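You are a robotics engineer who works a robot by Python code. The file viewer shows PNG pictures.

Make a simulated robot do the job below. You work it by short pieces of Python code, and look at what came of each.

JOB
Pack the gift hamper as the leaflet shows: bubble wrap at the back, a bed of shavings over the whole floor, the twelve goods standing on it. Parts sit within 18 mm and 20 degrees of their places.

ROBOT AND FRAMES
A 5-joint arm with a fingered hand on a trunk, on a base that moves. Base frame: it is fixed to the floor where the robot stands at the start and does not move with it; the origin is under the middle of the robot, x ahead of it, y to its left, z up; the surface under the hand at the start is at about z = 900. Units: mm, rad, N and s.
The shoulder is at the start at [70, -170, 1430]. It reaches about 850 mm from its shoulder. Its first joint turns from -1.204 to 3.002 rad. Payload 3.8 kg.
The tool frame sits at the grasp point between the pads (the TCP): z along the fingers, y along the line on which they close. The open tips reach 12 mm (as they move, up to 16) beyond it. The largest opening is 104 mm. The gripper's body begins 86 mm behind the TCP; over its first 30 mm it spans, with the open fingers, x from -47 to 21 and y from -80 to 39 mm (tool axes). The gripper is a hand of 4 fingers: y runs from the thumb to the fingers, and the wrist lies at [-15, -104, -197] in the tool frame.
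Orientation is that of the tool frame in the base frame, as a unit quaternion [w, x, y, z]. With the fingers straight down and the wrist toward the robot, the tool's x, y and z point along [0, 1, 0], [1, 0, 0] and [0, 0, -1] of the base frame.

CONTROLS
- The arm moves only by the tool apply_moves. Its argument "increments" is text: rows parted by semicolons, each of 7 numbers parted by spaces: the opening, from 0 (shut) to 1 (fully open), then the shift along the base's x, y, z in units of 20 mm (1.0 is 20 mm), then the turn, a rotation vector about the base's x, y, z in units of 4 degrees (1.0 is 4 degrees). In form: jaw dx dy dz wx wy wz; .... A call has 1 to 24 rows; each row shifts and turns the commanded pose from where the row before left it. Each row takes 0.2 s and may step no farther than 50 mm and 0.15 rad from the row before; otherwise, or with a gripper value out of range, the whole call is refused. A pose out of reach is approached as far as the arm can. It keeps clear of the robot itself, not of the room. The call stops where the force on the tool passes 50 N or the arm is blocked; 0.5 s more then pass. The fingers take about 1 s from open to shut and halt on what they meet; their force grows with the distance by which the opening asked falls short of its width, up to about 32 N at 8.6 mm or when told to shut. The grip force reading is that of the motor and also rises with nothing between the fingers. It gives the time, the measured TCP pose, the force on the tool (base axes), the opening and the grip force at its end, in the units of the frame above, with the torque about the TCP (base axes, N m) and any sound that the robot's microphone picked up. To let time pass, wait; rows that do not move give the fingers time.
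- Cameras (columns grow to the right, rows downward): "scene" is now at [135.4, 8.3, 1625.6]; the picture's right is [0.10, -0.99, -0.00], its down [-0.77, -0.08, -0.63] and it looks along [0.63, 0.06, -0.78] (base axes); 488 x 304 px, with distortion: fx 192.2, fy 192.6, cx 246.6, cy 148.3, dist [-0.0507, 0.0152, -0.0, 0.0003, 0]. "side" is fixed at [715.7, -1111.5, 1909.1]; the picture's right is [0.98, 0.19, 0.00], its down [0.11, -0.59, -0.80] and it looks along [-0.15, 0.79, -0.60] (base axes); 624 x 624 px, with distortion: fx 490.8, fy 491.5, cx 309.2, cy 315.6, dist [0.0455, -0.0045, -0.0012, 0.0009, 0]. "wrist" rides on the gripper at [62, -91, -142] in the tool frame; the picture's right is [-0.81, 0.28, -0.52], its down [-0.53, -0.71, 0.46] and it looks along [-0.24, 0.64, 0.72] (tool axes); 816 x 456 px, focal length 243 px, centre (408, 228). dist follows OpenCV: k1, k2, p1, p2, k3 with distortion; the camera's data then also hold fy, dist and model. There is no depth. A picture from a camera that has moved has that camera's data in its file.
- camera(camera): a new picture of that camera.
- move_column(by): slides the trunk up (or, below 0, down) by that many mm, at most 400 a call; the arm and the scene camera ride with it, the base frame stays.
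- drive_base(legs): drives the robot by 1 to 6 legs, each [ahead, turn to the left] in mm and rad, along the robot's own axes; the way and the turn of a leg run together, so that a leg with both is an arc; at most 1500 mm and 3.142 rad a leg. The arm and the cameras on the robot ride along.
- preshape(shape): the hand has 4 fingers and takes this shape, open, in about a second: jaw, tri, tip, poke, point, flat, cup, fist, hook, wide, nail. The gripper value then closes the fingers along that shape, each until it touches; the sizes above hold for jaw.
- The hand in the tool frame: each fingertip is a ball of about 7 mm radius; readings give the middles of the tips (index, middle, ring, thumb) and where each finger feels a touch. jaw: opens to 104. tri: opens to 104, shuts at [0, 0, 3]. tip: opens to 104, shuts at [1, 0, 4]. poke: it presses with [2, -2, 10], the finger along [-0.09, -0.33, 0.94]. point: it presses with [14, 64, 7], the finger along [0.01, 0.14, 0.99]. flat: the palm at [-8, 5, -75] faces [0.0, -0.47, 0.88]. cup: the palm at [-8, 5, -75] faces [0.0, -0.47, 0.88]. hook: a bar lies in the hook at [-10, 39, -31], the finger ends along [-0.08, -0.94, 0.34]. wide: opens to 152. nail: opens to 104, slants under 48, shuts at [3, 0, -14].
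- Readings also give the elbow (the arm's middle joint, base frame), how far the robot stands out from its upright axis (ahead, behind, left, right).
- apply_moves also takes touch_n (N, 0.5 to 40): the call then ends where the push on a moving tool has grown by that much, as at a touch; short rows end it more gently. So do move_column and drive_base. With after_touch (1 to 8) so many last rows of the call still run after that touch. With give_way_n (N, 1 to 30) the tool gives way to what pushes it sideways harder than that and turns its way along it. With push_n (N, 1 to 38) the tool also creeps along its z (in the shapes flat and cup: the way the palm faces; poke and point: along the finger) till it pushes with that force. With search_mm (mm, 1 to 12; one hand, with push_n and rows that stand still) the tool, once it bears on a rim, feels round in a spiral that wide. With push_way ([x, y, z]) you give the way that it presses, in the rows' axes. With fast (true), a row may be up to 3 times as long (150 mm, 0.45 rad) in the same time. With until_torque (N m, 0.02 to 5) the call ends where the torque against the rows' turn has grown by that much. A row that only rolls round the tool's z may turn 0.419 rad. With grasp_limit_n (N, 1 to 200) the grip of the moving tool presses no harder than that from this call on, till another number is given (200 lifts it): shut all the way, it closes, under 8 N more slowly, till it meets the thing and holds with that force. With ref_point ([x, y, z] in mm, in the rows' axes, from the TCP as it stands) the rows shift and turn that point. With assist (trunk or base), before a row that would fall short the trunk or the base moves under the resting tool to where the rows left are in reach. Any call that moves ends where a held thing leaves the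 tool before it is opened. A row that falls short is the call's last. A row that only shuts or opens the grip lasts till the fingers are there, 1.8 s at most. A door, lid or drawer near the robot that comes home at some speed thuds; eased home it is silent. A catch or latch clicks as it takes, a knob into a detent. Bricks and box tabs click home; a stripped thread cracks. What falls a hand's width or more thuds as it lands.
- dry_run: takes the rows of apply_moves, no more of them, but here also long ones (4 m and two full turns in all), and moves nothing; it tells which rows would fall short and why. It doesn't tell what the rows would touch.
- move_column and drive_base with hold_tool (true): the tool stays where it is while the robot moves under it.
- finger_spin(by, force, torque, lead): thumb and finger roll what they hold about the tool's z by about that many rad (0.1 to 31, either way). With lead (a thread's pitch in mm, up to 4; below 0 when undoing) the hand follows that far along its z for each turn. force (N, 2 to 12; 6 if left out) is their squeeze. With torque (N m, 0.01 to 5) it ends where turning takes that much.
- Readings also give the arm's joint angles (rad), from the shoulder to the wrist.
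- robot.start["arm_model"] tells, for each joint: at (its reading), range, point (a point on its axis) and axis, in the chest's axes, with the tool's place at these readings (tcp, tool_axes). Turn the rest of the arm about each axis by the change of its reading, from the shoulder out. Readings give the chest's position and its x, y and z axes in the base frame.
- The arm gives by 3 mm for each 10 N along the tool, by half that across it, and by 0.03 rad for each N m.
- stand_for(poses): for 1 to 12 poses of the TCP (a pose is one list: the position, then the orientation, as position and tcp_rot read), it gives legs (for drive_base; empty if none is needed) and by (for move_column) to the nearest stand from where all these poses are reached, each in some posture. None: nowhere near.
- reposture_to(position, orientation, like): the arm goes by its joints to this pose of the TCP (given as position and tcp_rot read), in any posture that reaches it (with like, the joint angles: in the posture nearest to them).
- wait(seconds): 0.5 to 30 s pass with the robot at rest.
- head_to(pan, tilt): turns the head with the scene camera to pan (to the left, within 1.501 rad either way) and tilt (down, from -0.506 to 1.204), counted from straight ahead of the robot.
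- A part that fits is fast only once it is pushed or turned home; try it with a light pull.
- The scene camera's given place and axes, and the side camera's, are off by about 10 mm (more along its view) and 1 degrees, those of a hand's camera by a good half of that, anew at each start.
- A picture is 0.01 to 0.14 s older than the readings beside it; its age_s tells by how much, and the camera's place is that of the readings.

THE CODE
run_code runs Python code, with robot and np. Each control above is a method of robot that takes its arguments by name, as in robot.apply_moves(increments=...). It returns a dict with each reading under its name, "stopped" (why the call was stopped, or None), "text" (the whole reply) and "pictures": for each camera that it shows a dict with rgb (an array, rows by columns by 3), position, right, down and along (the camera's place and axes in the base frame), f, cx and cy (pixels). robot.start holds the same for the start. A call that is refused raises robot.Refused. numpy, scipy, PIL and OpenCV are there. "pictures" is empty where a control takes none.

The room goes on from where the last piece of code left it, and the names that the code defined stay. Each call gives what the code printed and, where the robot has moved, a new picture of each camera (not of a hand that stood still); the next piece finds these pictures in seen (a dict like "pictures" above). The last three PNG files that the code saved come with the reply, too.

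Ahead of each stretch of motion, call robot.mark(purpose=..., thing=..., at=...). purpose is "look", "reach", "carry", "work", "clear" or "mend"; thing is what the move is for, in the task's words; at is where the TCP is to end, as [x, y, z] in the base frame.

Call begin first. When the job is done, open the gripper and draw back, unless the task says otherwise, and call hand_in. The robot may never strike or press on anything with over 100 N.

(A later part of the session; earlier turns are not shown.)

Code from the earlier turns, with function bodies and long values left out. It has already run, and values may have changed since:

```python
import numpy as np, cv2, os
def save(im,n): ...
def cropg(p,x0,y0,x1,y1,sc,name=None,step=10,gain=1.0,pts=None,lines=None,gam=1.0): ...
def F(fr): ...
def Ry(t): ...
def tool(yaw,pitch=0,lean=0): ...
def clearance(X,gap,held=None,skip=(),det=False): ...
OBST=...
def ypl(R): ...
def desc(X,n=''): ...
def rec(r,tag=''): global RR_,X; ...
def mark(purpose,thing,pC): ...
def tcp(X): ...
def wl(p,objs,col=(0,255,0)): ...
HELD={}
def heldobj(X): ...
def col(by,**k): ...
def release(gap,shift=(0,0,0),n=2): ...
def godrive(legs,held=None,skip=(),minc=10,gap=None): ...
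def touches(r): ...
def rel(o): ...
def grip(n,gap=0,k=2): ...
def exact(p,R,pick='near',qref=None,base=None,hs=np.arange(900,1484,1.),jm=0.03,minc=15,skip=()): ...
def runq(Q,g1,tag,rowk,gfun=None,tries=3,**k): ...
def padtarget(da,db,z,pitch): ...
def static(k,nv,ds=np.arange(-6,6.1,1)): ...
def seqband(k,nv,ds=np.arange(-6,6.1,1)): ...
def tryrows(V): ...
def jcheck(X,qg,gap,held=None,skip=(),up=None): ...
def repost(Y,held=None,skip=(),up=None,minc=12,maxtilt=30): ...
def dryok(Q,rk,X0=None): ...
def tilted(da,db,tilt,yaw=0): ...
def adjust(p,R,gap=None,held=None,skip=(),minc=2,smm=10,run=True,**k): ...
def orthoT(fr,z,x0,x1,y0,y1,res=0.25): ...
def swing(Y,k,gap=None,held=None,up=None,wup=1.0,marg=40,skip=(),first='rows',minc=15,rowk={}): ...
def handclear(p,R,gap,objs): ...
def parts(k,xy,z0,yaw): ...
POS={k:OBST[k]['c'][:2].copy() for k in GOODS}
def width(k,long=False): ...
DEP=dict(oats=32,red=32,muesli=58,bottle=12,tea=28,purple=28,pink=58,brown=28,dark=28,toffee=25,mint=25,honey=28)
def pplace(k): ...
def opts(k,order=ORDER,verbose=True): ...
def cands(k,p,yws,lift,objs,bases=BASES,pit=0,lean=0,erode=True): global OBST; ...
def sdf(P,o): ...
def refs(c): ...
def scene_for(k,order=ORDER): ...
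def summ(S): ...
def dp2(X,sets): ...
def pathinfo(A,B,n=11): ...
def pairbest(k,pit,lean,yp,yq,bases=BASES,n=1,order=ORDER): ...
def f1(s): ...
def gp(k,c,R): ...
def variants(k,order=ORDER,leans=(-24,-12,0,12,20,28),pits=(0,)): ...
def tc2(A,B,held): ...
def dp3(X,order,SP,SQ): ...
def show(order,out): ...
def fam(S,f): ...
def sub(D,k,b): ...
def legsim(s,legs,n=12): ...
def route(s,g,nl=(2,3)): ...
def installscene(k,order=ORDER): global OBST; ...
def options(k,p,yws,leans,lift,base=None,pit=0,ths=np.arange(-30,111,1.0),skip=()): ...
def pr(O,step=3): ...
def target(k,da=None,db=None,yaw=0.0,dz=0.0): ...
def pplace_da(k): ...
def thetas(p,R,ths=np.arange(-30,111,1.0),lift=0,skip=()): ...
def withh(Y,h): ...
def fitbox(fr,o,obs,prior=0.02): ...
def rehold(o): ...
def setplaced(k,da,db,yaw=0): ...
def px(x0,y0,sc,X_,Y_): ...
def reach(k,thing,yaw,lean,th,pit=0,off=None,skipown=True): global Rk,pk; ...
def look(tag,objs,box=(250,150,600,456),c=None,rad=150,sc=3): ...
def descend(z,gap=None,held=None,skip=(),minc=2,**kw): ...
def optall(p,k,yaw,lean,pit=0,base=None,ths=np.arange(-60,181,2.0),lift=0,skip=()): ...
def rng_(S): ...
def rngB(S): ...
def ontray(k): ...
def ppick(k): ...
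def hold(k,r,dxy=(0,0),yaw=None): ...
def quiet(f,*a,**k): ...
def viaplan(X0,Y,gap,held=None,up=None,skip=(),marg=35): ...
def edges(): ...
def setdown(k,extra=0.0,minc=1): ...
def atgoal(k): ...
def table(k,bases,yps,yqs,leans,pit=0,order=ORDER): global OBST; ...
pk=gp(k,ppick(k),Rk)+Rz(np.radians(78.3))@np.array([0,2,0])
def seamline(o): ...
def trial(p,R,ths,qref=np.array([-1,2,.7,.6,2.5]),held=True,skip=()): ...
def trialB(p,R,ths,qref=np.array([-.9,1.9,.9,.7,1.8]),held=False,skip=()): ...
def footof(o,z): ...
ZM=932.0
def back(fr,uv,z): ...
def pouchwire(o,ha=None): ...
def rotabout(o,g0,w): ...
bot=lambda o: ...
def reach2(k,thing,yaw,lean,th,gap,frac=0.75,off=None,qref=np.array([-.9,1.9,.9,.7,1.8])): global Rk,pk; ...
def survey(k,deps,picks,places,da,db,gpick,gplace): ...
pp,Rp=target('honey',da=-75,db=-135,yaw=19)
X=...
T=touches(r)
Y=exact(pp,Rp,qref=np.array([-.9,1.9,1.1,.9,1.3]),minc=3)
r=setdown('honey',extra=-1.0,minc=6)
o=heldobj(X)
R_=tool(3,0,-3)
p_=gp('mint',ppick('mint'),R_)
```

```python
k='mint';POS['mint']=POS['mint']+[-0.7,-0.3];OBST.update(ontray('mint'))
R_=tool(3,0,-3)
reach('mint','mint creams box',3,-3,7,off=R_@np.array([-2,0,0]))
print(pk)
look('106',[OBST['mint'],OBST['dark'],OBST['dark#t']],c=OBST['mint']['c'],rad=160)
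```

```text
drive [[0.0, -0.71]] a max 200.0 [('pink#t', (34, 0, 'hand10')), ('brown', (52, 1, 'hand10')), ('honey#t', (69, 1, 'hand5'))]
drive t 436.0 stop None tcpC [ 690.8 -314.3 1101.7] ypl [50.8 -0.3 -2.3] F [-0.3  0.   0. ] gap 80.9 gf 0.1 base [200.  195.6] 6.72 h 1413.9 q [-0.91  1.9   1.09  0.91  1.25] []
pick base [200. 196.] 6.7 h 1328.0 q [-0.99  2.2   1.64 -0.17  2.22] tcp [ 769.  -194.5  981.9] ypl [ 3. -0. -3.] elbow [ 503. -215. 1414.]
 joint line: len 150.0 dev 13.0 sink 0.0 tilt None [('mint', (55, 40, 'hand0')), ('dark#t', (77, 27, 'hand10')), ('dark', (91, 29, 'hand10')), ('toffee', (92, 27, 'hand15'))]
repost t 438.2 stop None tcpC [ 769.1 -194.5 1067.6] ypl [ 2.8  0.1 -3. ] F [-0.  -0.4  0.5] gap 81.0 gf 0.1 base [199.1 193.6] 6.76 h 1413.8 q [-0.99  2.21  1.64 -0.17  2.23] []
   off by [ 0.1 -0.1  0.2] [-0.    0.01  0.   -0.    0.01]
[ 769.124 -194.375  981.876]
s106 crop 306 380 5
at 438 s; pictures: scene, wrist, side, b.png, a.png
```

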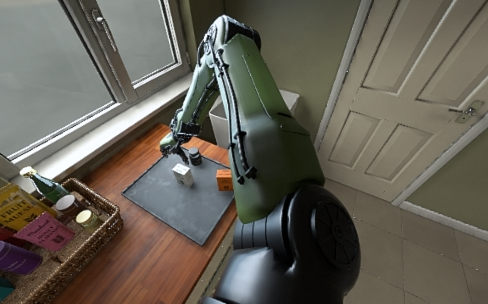

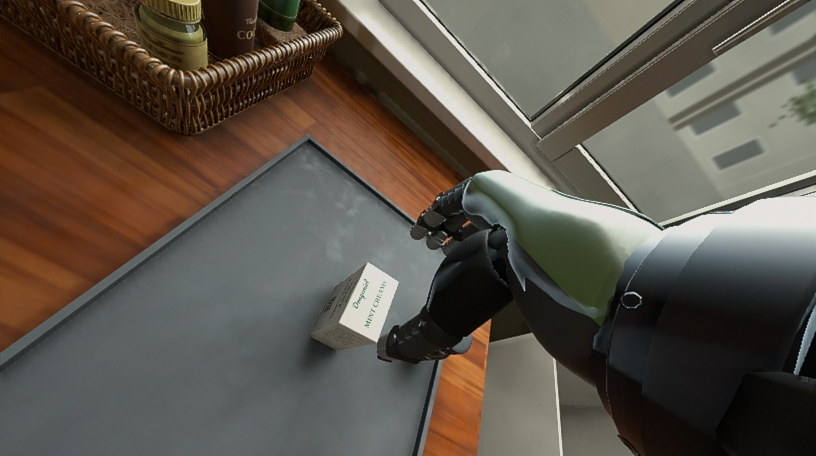

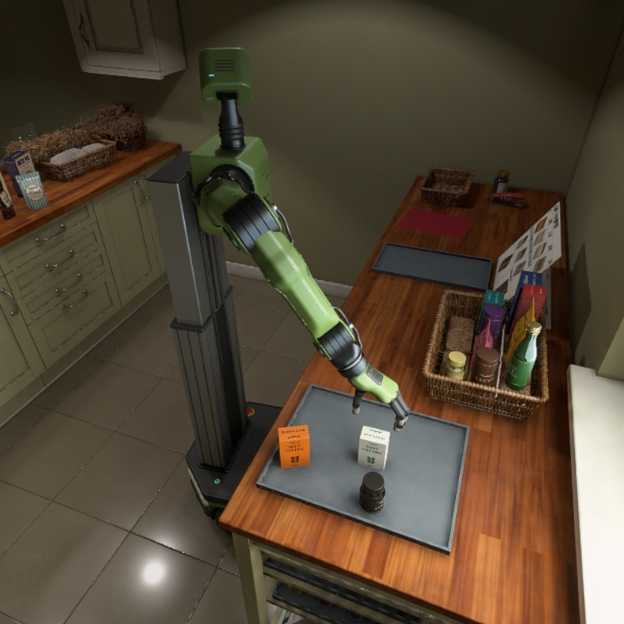

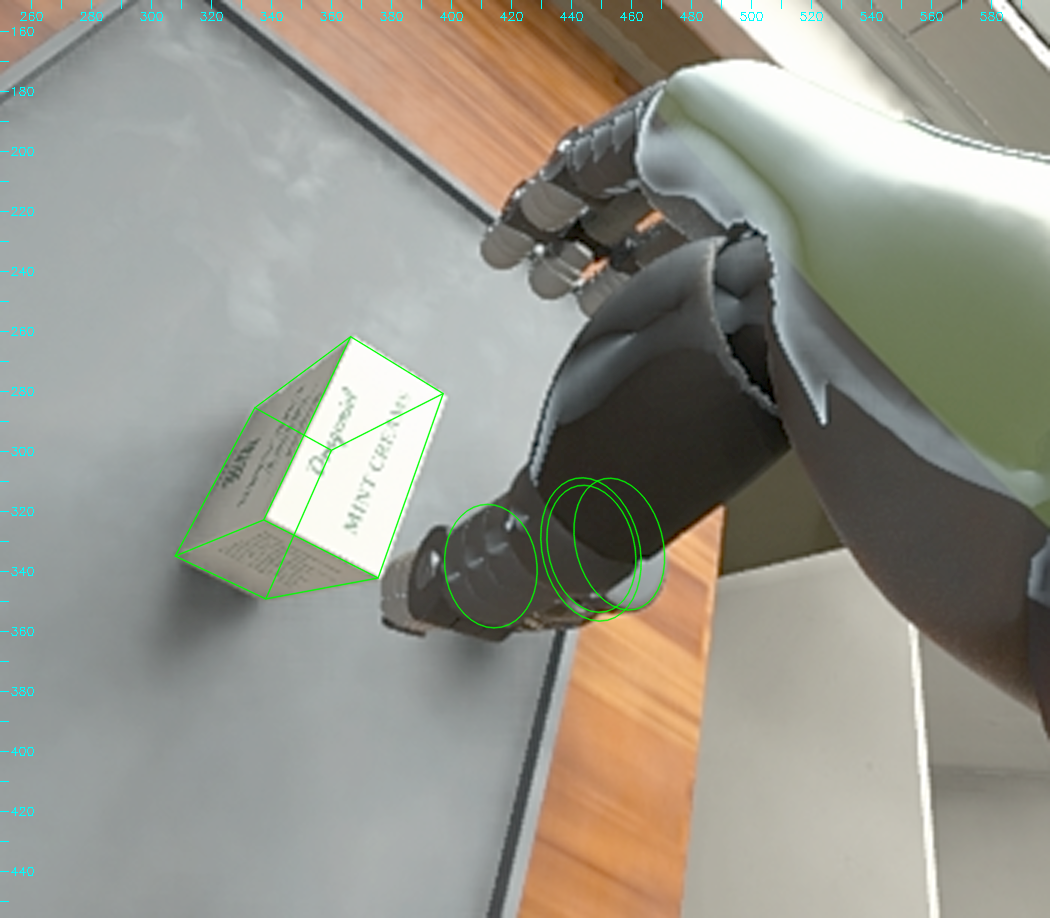

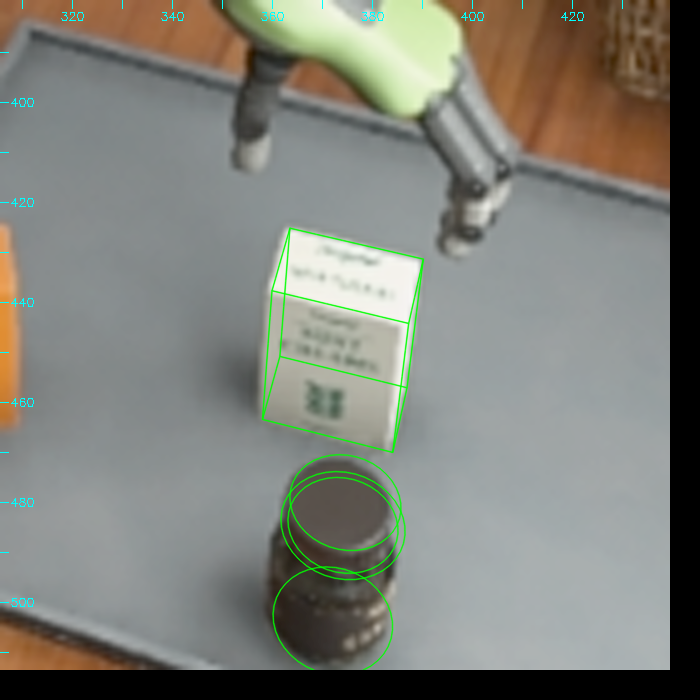

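```python
descend(pk[2]-1,skip=('mint',),minc=8)
if np.linalg.norm(RR_['force'])<3:
    r=grip(11)
    print([l for l in r['text'].split('\n') if 'fingertips' in l])
look('107',[OBST['mint']],c=OBST['mint']['c'],rad=130,box=(300,190,500,390),sc=5)
```

```text
down [('dark', (57, 13, 'hand10')), ('dark#t', (60, 12, 'hand10')), ('counter', (71, 13, 'hand5')), ('toffee', (98, 12, 'hand16'))]
col t 439.8 stop None tcpC [ 770.  -193.8  981.8] ypl [ 2.9 -0.1 -3.1] F [-0.3  0.8  0.6] gap 81.0 gf 0.0 base [200.3 194.4] 6.76 h 1328.9 q [-0.99  2.21  1.64 -0.17  2.23] []
grip t 441.5 stop None tcpC [ 770.  -194.   981.1] ypl [ 2.9 -0.1 -3.1] F [ 0.7 -0.6  0.4] gap 59.0 gf 10.8 base [200.4 194.1] 6.76 h 1328.2 q [-0.99  2.21  1.64 -0.18  2.23] ['mean force: [0.01, -0.01, -0.11]', 'touch: [[6.3, 30.1, 4.0], [-11.0, 29.5, 3.7], [-22.0, 29.5, 0.1], [-0.3, -34.2, 3.2]]', "joints allow a turn about the tool's z of: [0.0, 0.0]"]
['fingertips: [[5.9, 34.5, 3.6], [-11.2, 34.8, 4.9], [-26.6, 29.0, 0.7], [-0.1, -38.8, 2.9]]']
s107 crop 319 393 6
at 442 s; pictures: scene, wrist, side, b.png, a.png
```

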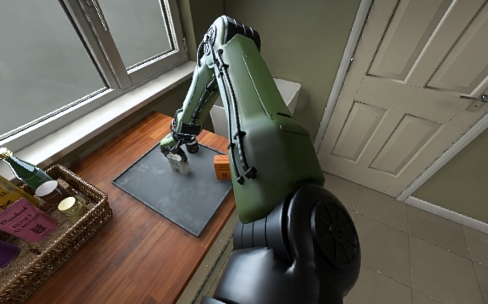

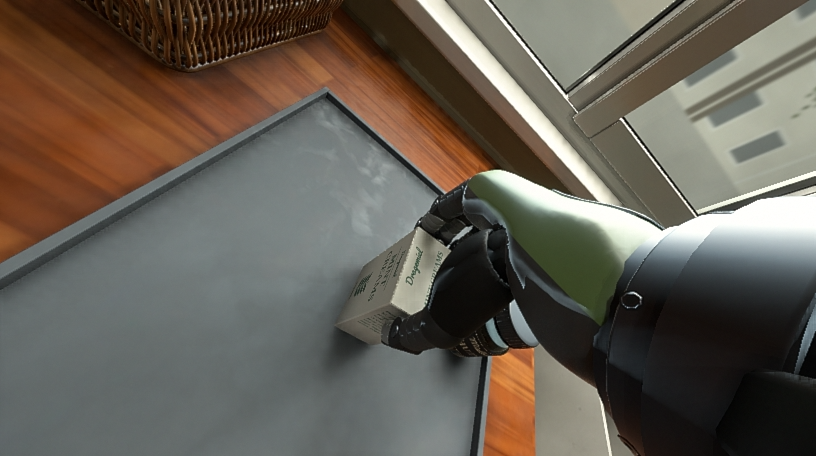

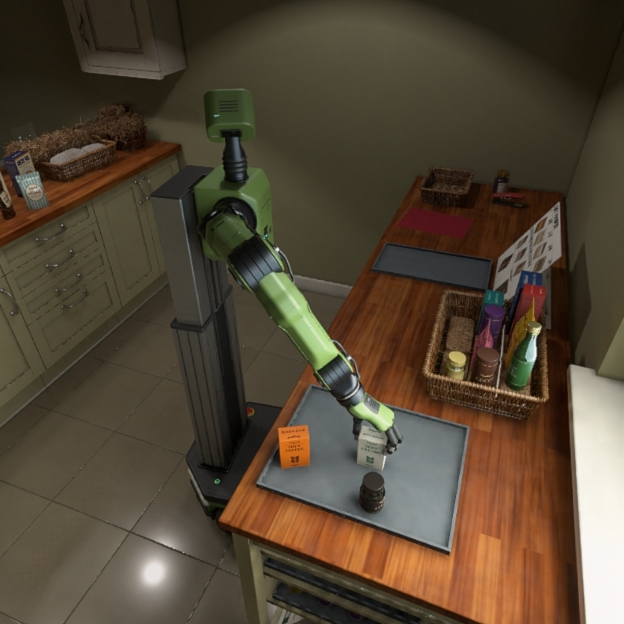

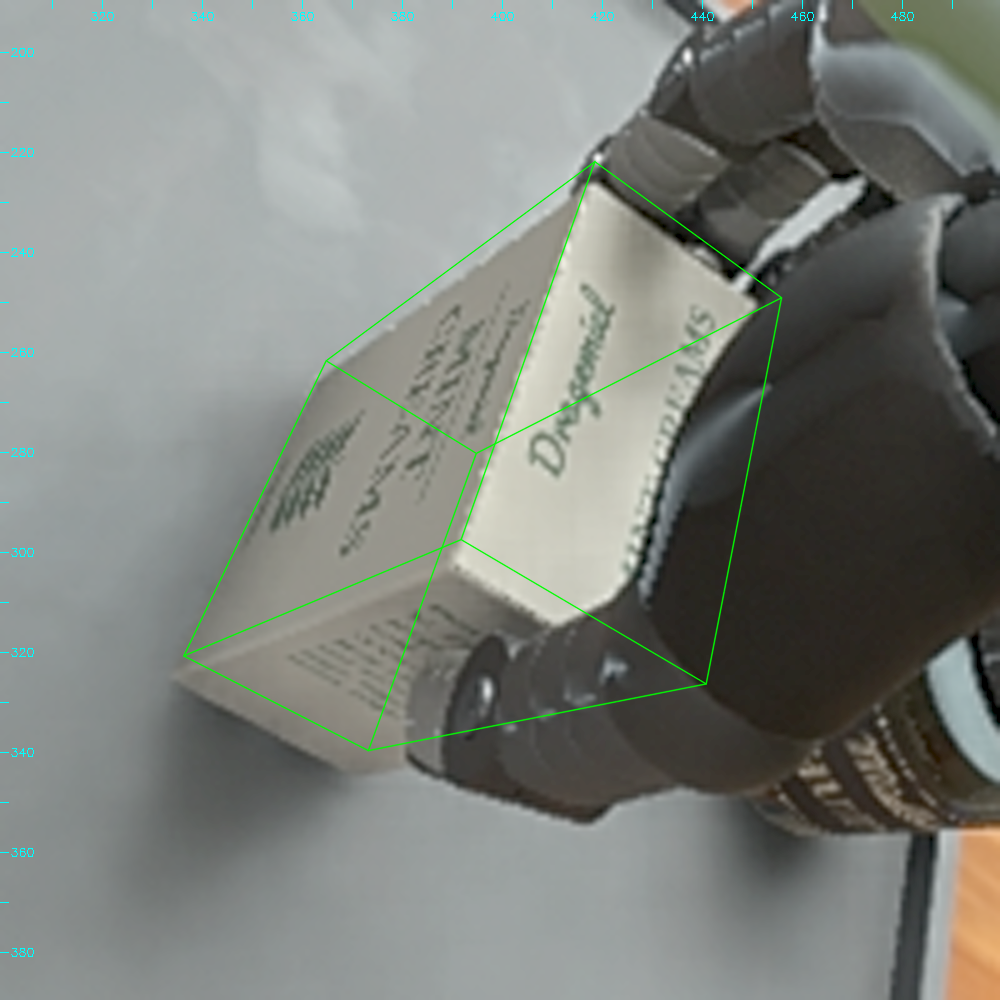

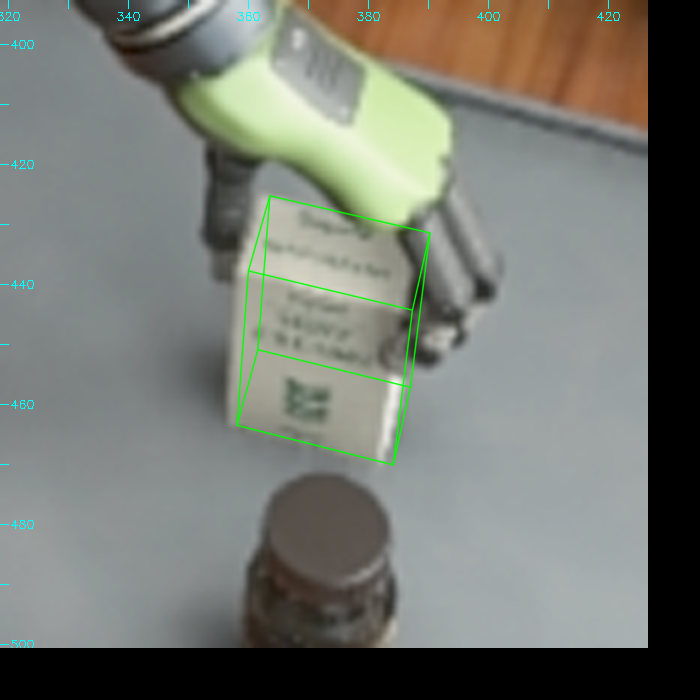

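```python
hold('mint',r,dxy=(-1,0),yaw=92);edges()
pp,Rp=target('mint',da=-77,db=-47,yaw=180);print(pp,ypl(Rp))
mark('carry','mint creams box',pp)
r=col(132)
o=heldobj(X)
look('108',[o],c=o['c'],rad=130,box=(300,190,500,390),sc=5)
trial(pp,Rp,(46,49,52,55),qref=np.array([-.88,1.9,1.1,.9,1.4]))
```

```text
width 64.0 mid -2.2
model offset along the closing line -1.9
held mint [ 0.1 -2.2 27.2] 6
[ 907.906  218.755 1006.1  ] [91.625 -0.079 -3.127]
col t 443.6 stop None tcpC [ 769.7 -195.1 1112.8] ypl [ 3.2  0.3 -2.8] F [ 0.2 -0.1 -1.6] gap 58.9 gf 11.1 base [200.1 193.1] 6.76 h 1457.3 q [-0.98  2.2   1.65 -0.17  2.22] ['touch: [[6.0, 30.4, 3.7], [-11.3, 29.8, 3.9], [-22.3, 28.8, -0.5], [-0.2, -33.6, 3.1]]']
s108 crop 318 351 6
46 [1239.72   -0.79    2.11    1.22    0.84    1.46] [ 887.  253. 1113.] [ 908.  219. 1224.] drive [('honey#t', (20, 9, 'held'))]
 joint line: len 120.0 dev 9.0 sink 0.0 tilt 2.9 [('basket#n', (33, 0, 'held')), ('pink#t', (34, 22, 'held')), ('pink', (36, 1, 'held')), ('basket#N', (38, 0, 'held'))]
49 [1281.5    -0.84    2.02    1.21    0.79    1.4 ] [ 883.  289. 1113.] [ 908.  219. 1182.] drive [('honey#t', (20, 9, 'held'))]
 joint line: len 103.0 dev 8.0 sink 0.0 tilt 3.2 [('basket#n', (33, 0, 'held')), ('purple', (35, 18, 'held')), ('pink#t', (36, 34, 'held')), ('basket#N', (38, 0, 'held'))]
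52 [1313.69   -0.88    1.93    1.19    0.77    1.35] [ 877.  324. 1113.] [ 908.  219. 1150.] drive [('honey#t', (20, 8, 'held'))]
 joint line: len 118.0 dev 9.0 sink 0.0 tilt 3.5 [('purple', (32, 24, 'held')), ('basket#n', (33, 0, 'held')), ('pink#t', (36, 49, 'held')), ('basket#N', (38, 0, 'held'))]
55 [1340.11   -0.91    1.85    1.16    0.76    1.31] [ 869.  359. 1113.] [ 908.  219. 1123.] drive [('honey#t', (21, 8, 'held'))]
 joint line: len 149.0 dev 11.0 sink 1.0 tilt 3.6 [('purple', (30, 30, 'held')), ('basket#n', (33, 0, 'held')), ('pink', (34, 43, 'held')), ('pink#t', (36, 49, 'held'))]
at 444 s; pictures: scene, wrist, side, b.png, a.png
```

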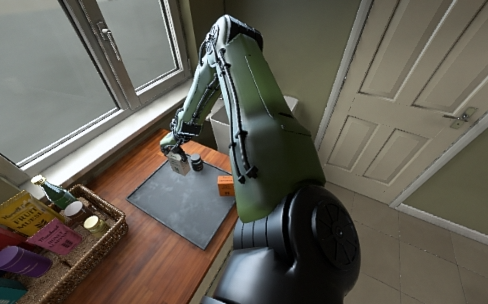

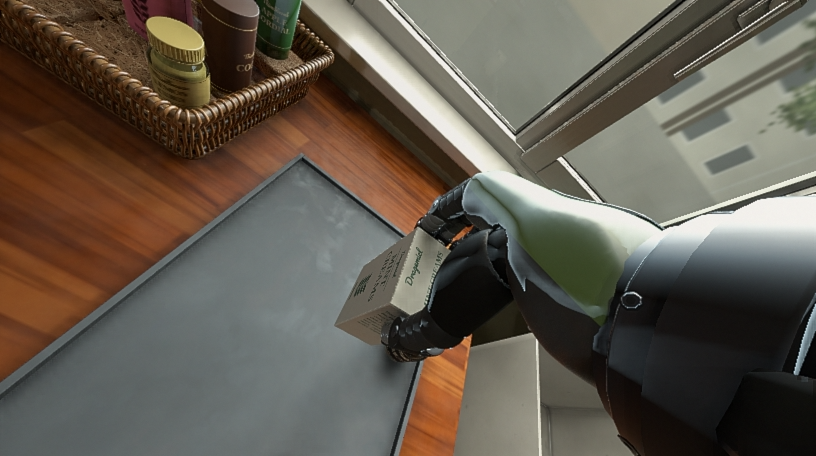

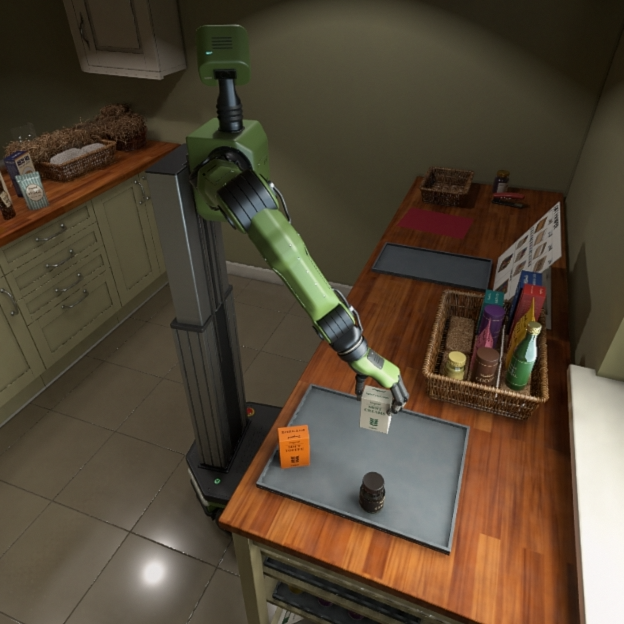

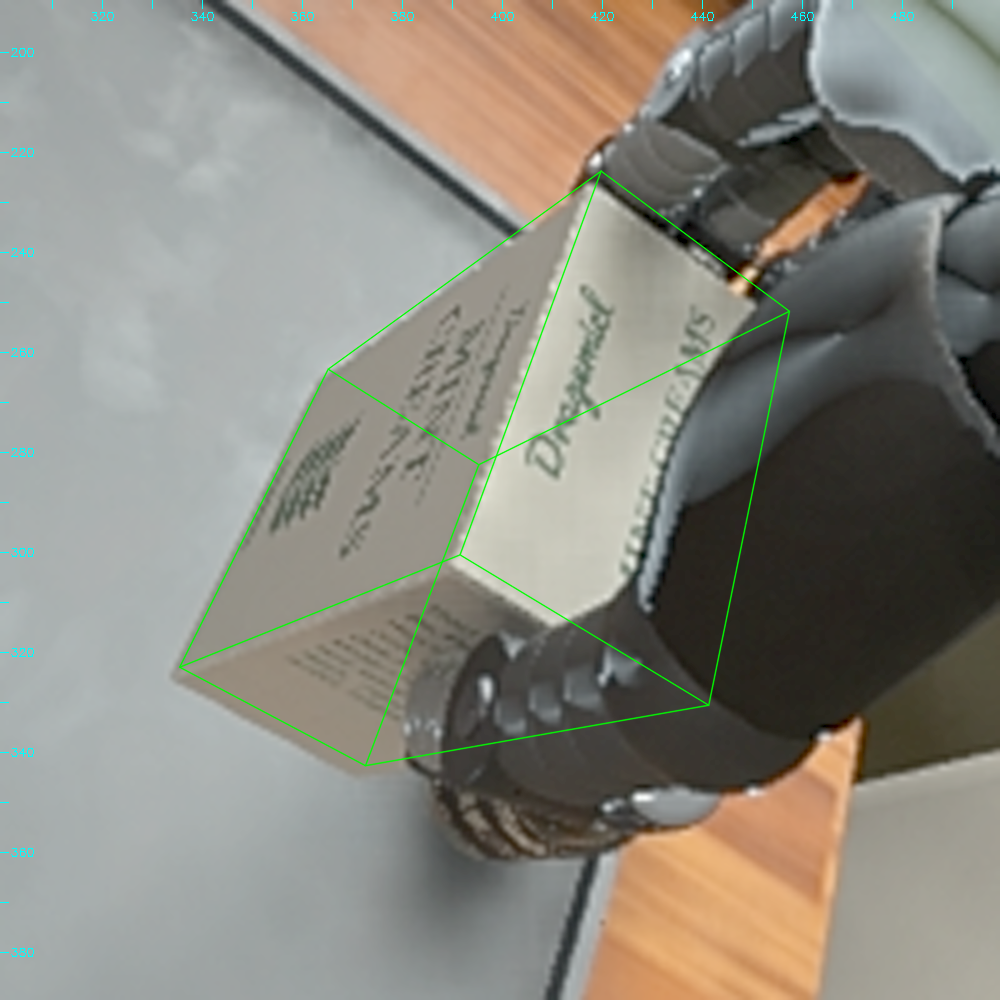

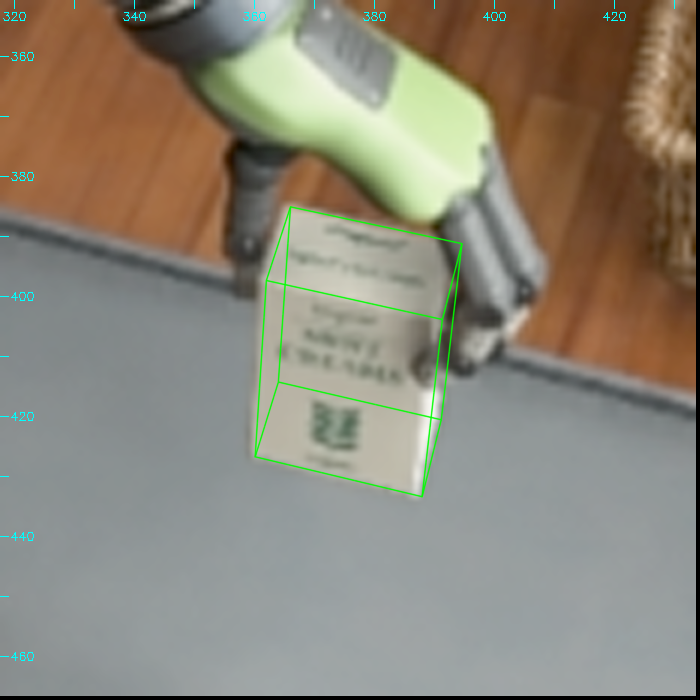

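```python
pp,Rp=target('mint',da=-77.5,db=-46,yaw=180);print(handclear(pp,Rp,73,OBST))
godrive([[0,np.radians(48.5)-X[2]]],held=HELD['S'])
Y=exact(pp,Rp,qref=np.array([-.84,2.0,1.2,.8,1.4]),minc=3);desc(Y,'over')
repost(Y,held=HELD['S'],up=HELD['up'],minc=12)
o=heldobj(X);print(rel(o))
look('109',[o,footof(o,ZM),OBST['honey#t'],OBST['brown'],OBST['pink']],c=o['c']-[0,0,80],rad=220)
```

```text
(14.1, 'honey#t', 16)
 drive [[0.0, 0.73]] a max 200.0 [('honey#t', (20, 9, 'held')), ('basket#r', (32, 7, 'held')), ('pink', (32, 10, 'held'))]
drive t 446.4 stop None tcpC [ 881.7  285.8 1113.8] ypl [45.  0. -3.] F [-0.8  0.3 -1.6] gap 58.8 gf 11.5 base [198.7 195.4] 48.62 h 1460.7 q [-0.99  2.2   1.64 -0.18  2.22] ['touch: [[6.5, 30.0, 4.1], [-10.8, 29.0, 4.8], [-20.7, 28.7, 0.3], [0.6, -34.5, 3.2]]']
over base [199. 195.] 48.6 h 1276.0 q [-0.84  2.03  1.2   0.8   1.41] tcp [ 907.4  219.6 1006.1] ypl [91.6 -0.1 -3.1] elbow [ 687.   33. 1355.]
 joint line: len 106.0 dev 8.0 sink 0.0 tilt 3.4 [('basket#n', (34, 0, 'held')), ('purple', (37, 17, 'held')), ('pink#t', (38, 32, 'held')), ('basket#N', (39, 0, 'held'))]
repost t 448.4 stop None tcpC [ 908.1  217.8 1189.8] ypl [91.8 -0.2 -3.2] F [-0.3 -0.2 -0.8] gap 58.8 gf 11.1 base [201.1 192.5] 48.62 h 1462.3 q [-0.84  2.03  1.21  0.79  1.4 ] ['touch: [[6.7, 31.2, 3.5], [-9.9, 29.8, 3.6], [-21.5, 29.3, -0.2], [-0.6, -34.2, 2.8]]']
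   off by [ 0.7 -1.8 -0.7] [-0.    0.    0.01 -0.01 -0.  ]
(array([ -76.8,  -48.1, 1162.7]), array([   0.2,   -0.3, -179.7]))
s109 crop 384 239 4
at 448 s; pictures: scene, wrist, side, b.png, a.png
```

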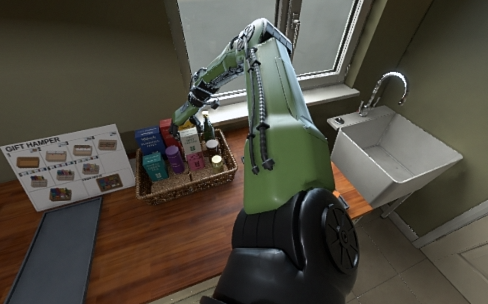

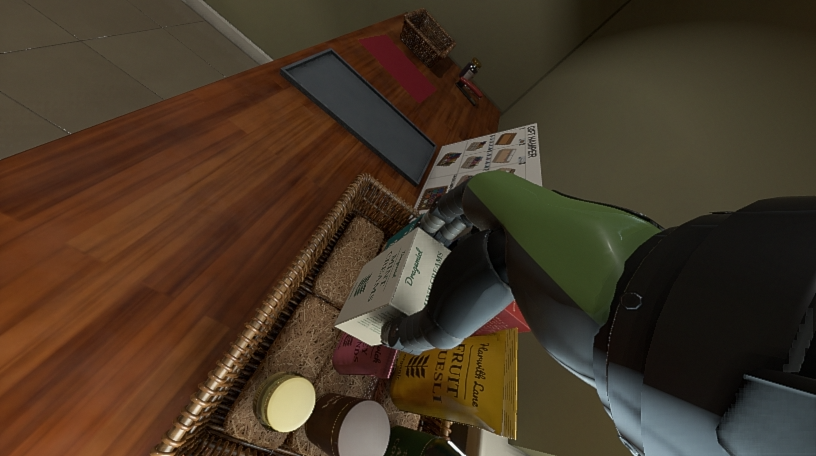

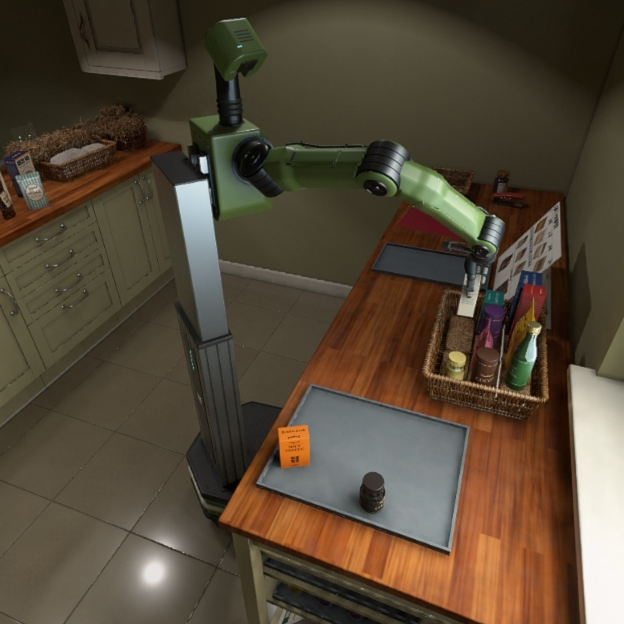

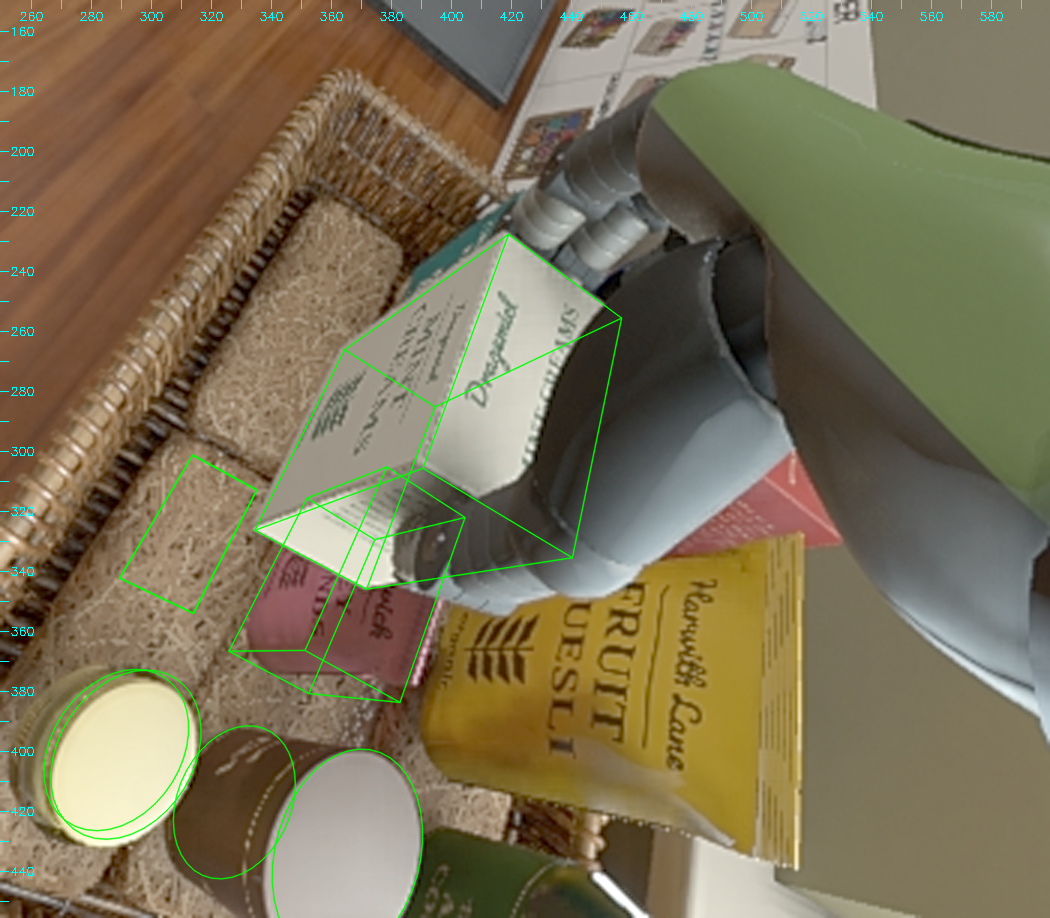

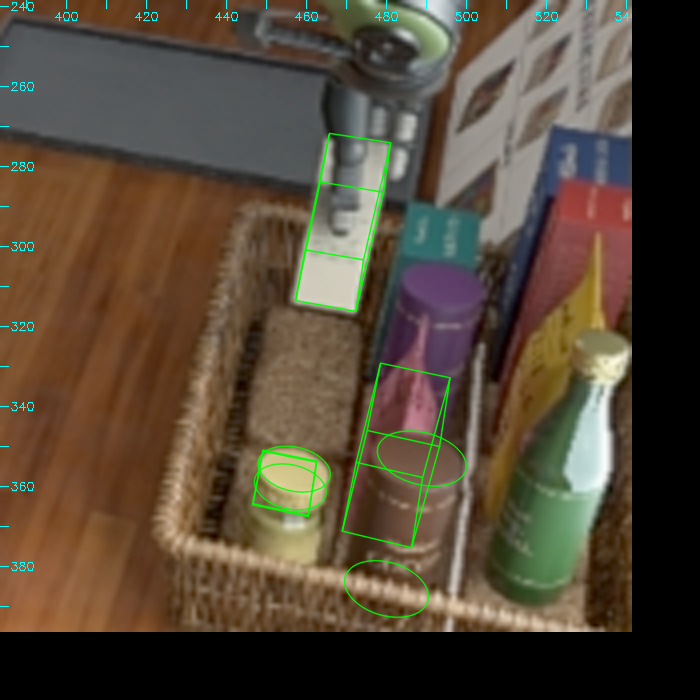

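```python
r=setdown('mint',extra=-1.5,minc=6)
o=heldobj(X)
for g in (72,76,84): print(g,clearance(np.linspace(X,withh(X,X[3]+140),14),g,None,(),True)[:4])
look('110',[o,OBST['honey#t'],OBST['pink']],c=o['c'],rad=180)
```

```text
down [('pink', (14, 12, 'hand10')), ('honey', (19, 13, 'hand15')), ('honey#t', (19, 13, 'hand16')), ('pink#t', (20, 13, 'hand20'))]
col t 451.0 stop None tcpC [ 909.   220.5 1006.8] ypl [91.7 -0.2 -3.1] F [0.3 0.7 1.1] gap 58.8 gf 10.8 base [200.4 195.3] 48.62 h 1276.0 q [-0.84  2.03  1.2   0.8   1.41] ['touch: [[6.4, 29.6, 3.9], [-12.5, 30.6, 3.6], [-21.8, 29.3, 0.1], [0.3, -34.2, 3.9]]']
bottom 932.7 (array([-75.9, -45.3, 979.7]), array([  -0. ,   -0.2, -179.8])) Fz 1.1
72 [('pink', (14, 0, 'hand10')), ('honey#t', (15, 0, 'hand16')), ('honey', (16, 0, 'hand15')), ('pink#t', (20, 0, 'hand20'))]
76 [('honey#t', (13, 0, 'hand16')), ('honey', (14, 0, 'hand15')), ('pink', (15, 0, 'hand10')), ('pink#t', (20, 0, 'hand20'))]
84 [('honey#t', (9, 0, 'hand16')), ('honey', (10, 0, 'hand15')), ('pink', (17, 0, 'hand10')), ('pink#t', (20, 0, 'hand20'))]
s110 crop 395 284 5
at 451 s; pictures: scene, wrist, side, b.png, a.png
```

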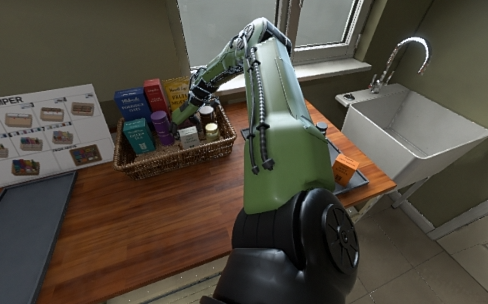

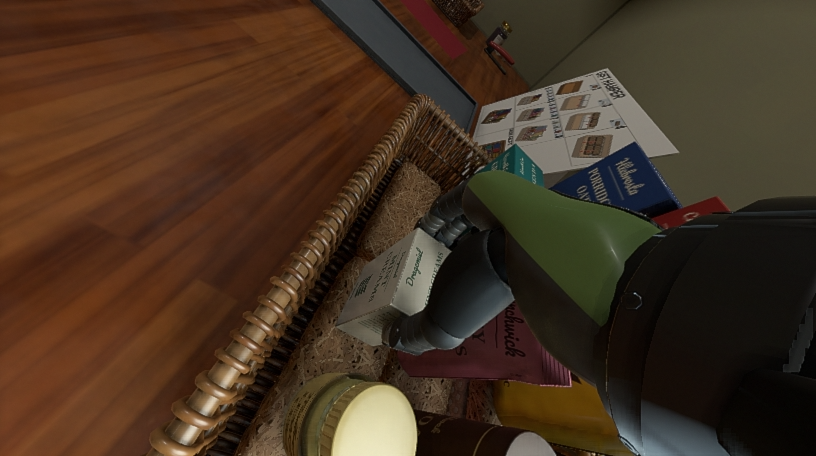

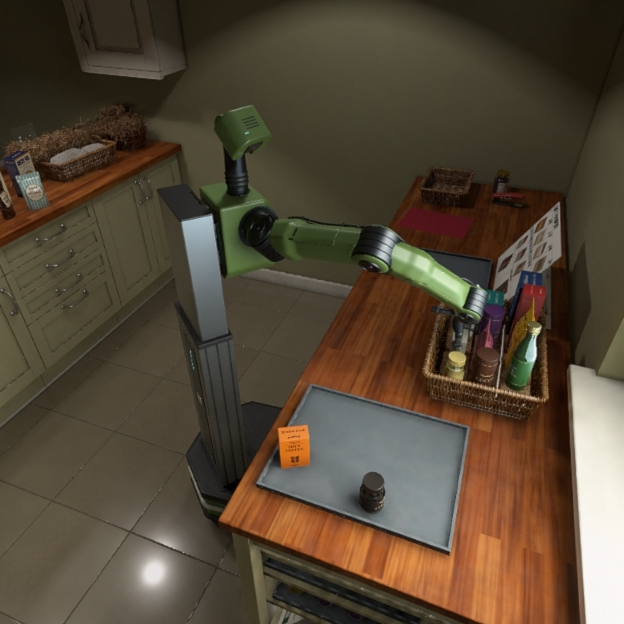

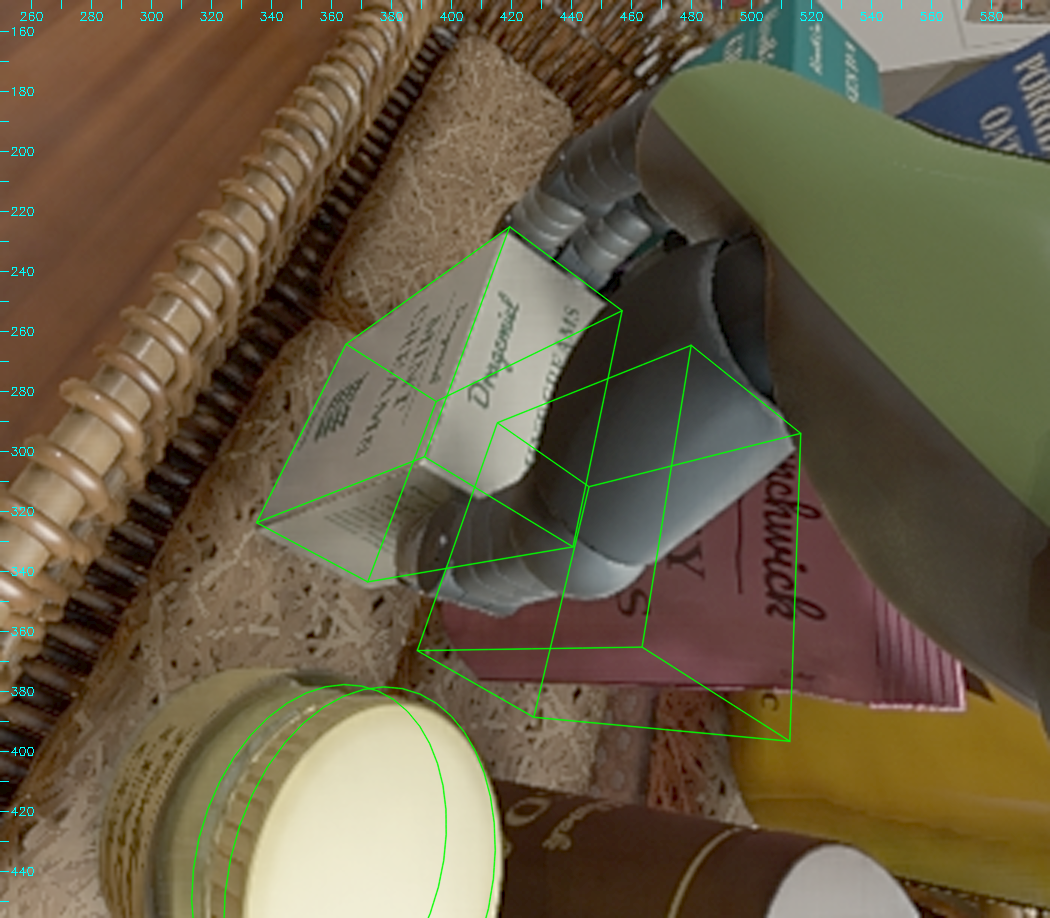

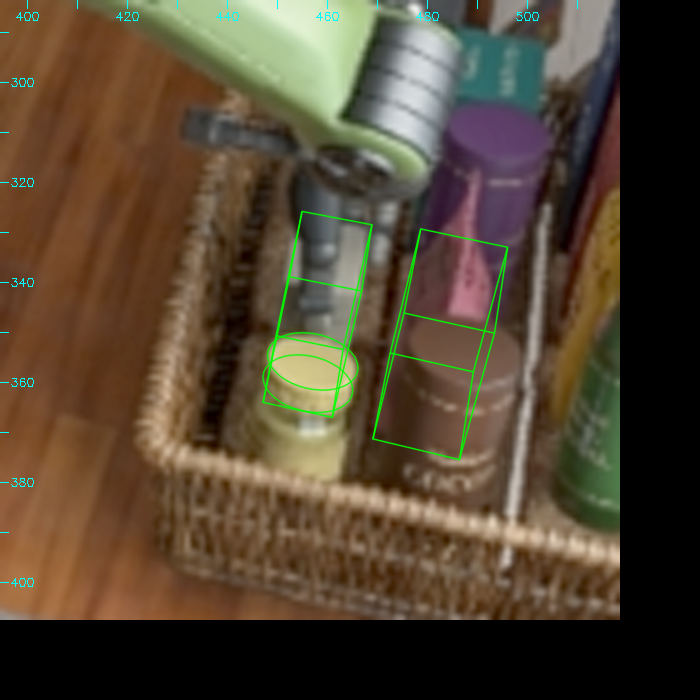

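```python
mark('clear','mint creams box',tcp(X)+[0,0,130])
release(84,n=3)
HELD.clear();setplaced('mint',-76.5,-46.5,0)
col(130)
look('111',[OBST['mint'],OBST['honey#t'],OBST['pink']],c=OBST['mint']['c'],rad=200)
p=F('w101');save(cropg(p,150,310,330,456,6,gam=0.8,lines=wl(p,[OBST['toffee']])),'c.png')
survey('toffee',(22,),[(29,-3)],[(90,-3)],-76,50,84,78)
DEP['toffee']=22
R_=tool(29,0,-3);p_=gp('toffee',ppick('toffee'),R_)
trial(p_,R_,(-18,-16,-14,-12,-10,-8),qref=np.array([-.8,2.3,1.8,.1,1.8]),held=False,skip=('toffee',))
```

```text
open t 452.5 stop None tcpC [ 908.3  220.5 1006. ] ypl [91.8 -0.2 -3. ] F [-0.3 -0.4  1.7] gap 84.1 gf 0.0 base [200.3 195.4] 48.62 h 1276.4 q [-0.84  2.03  1.21  0.8   1.4 ] ['mean force: [0.38, 0.04, 0.59]', "joints allow a turn about the tool's z of: [0.0, 0.0]"]
col t 454.6 stop None tcpC [ 909.3  219.1 1133.3] ypl [91.9 -0.  -3. ] F [-0.4 -0.1 -0.6] gap 84.1 gf 0.2 base [201.4 194. ] 48.62 h 1402.2 q [-0.84  2.03  1.2   0.81  1.41] []
s111 crop 389 278 5
22 pick 29 -3 (77.8, 'counter', 5) (array([-20.,  12.]), [[1137.3, -0.51, 2.42, 1.79, 0.49, 1.79], [1359.12, -0.88, 1.91, 1.74, 0.17, 1.39], [1479.05, -0.96, 1.39, 1.48, 0.23, 1.12]])
22    place 90 -3 (8.6, 'mint', 16) (array([48., 90.]), [[1135.29, -0.66, 2.31, 1.2, 0.9, 1.72], [1366.99, -0.91, 1.79, 1.18, 0.63, 1.39], [1482.37, -0.91, 1.2, 0.67, 0.87, 1.16]])
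-18 [1202.87   -0.63    2.32    1.81    0.36    1.69] [ 505. -446. 1133.] [ 591. -257. 1187.] drive [('pink#t', (57, 1, 'hand10'))]
 joint line: len 219.0 dev 20.0 sink 0.0 tilt None [('toffee', (150, 18, 'hand0')), ('dark#t', (218, 33, 'hand10')), ('counter', (223, 0, 'hand5')), ('dark', (229, 32, 'hand10'))]
-16 [1243.18   -0.7     2.25    1.82    0.29    1.62] [ 528. -435. 1133.] [ 591. -257. 1147.] drive [('pink#t', (57, 1, 'hand10'))]
 joint line: len 193.0 dev 16.0 sink 0.0 tilt None [('toffee', (125, 35, 'hand0')), ('dark#t', (191, 38, 'hand10')), ('dark', (201, 37, 'hand10')), ('counter', (223, 0, 'hand5'))]
-14 [1274.04   -0.75    2.17    1.81    0.24    1.57] [ 549. -423. 1133.] [ 591. -257. 1116.] drive [('pink#t', (57, 1, 'hand10'))]
 joint line: len 175.0 dev 14.0 sink 0.0 tilt None [('toffee', (99, 45, 'hand5')), ('dark#t', (170, 39, 'hand10')), ('dark', (180, 39, 'hand10')), ('counter', (206, 49, 'hand5'))]
-12 [1299.59   -0.8     2.1     1.79    0.21    1.52] [ 571. -410. 1133.] [ 592. -257. 1090.] drive [('pink#t', (57, 1, 'hand10'))]
 joint line: len 163.0 dev 12.0 sink 0.0 tilt None [('toffee', (74, 49, 'hand5')), ('dark#t', (154, 39, 'hand10')), ('dark', (162, 40, 'hand10')), ('counter', (180, 49, 'hand5'))]
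-10 [1321.68   -0.83    2.04    1.78    0.19    1.48] [ 591. -397. 1133.] [ 592. -257. 1068.] drive [('pink#t', (57, 1, 'hand10'))]
 joint line: len 157.0 dev 12.0 sink 0.0 tilt None [('toffee', (52, 49, 'hand5')), ('dark#t', (140, 38, 'hand11')), ('dark', (148, 39, 'hand10')), ('counter', (158, 49, 'hand5'))]
-8 [1341.31   -0.86    1.97    1.76    0.18    1.43] [ 612. -383. 1133.] [ 592. -257. 1048.] drive [('pink#t', (57, 1, 'hand10'))]
 joint line: len 156.0 dev 12.0 sink 0.0 tilt None [('toffee', (34, 49, 'hand5')), ('dark#t', (128, 36, 'hand11')), ('dark', (136, 37, 'hand10')), ('counter', (139, 49, 'hand5'))]
at 455 s; pictures: scene, wrist, side, b.png, a.png, c.png
```

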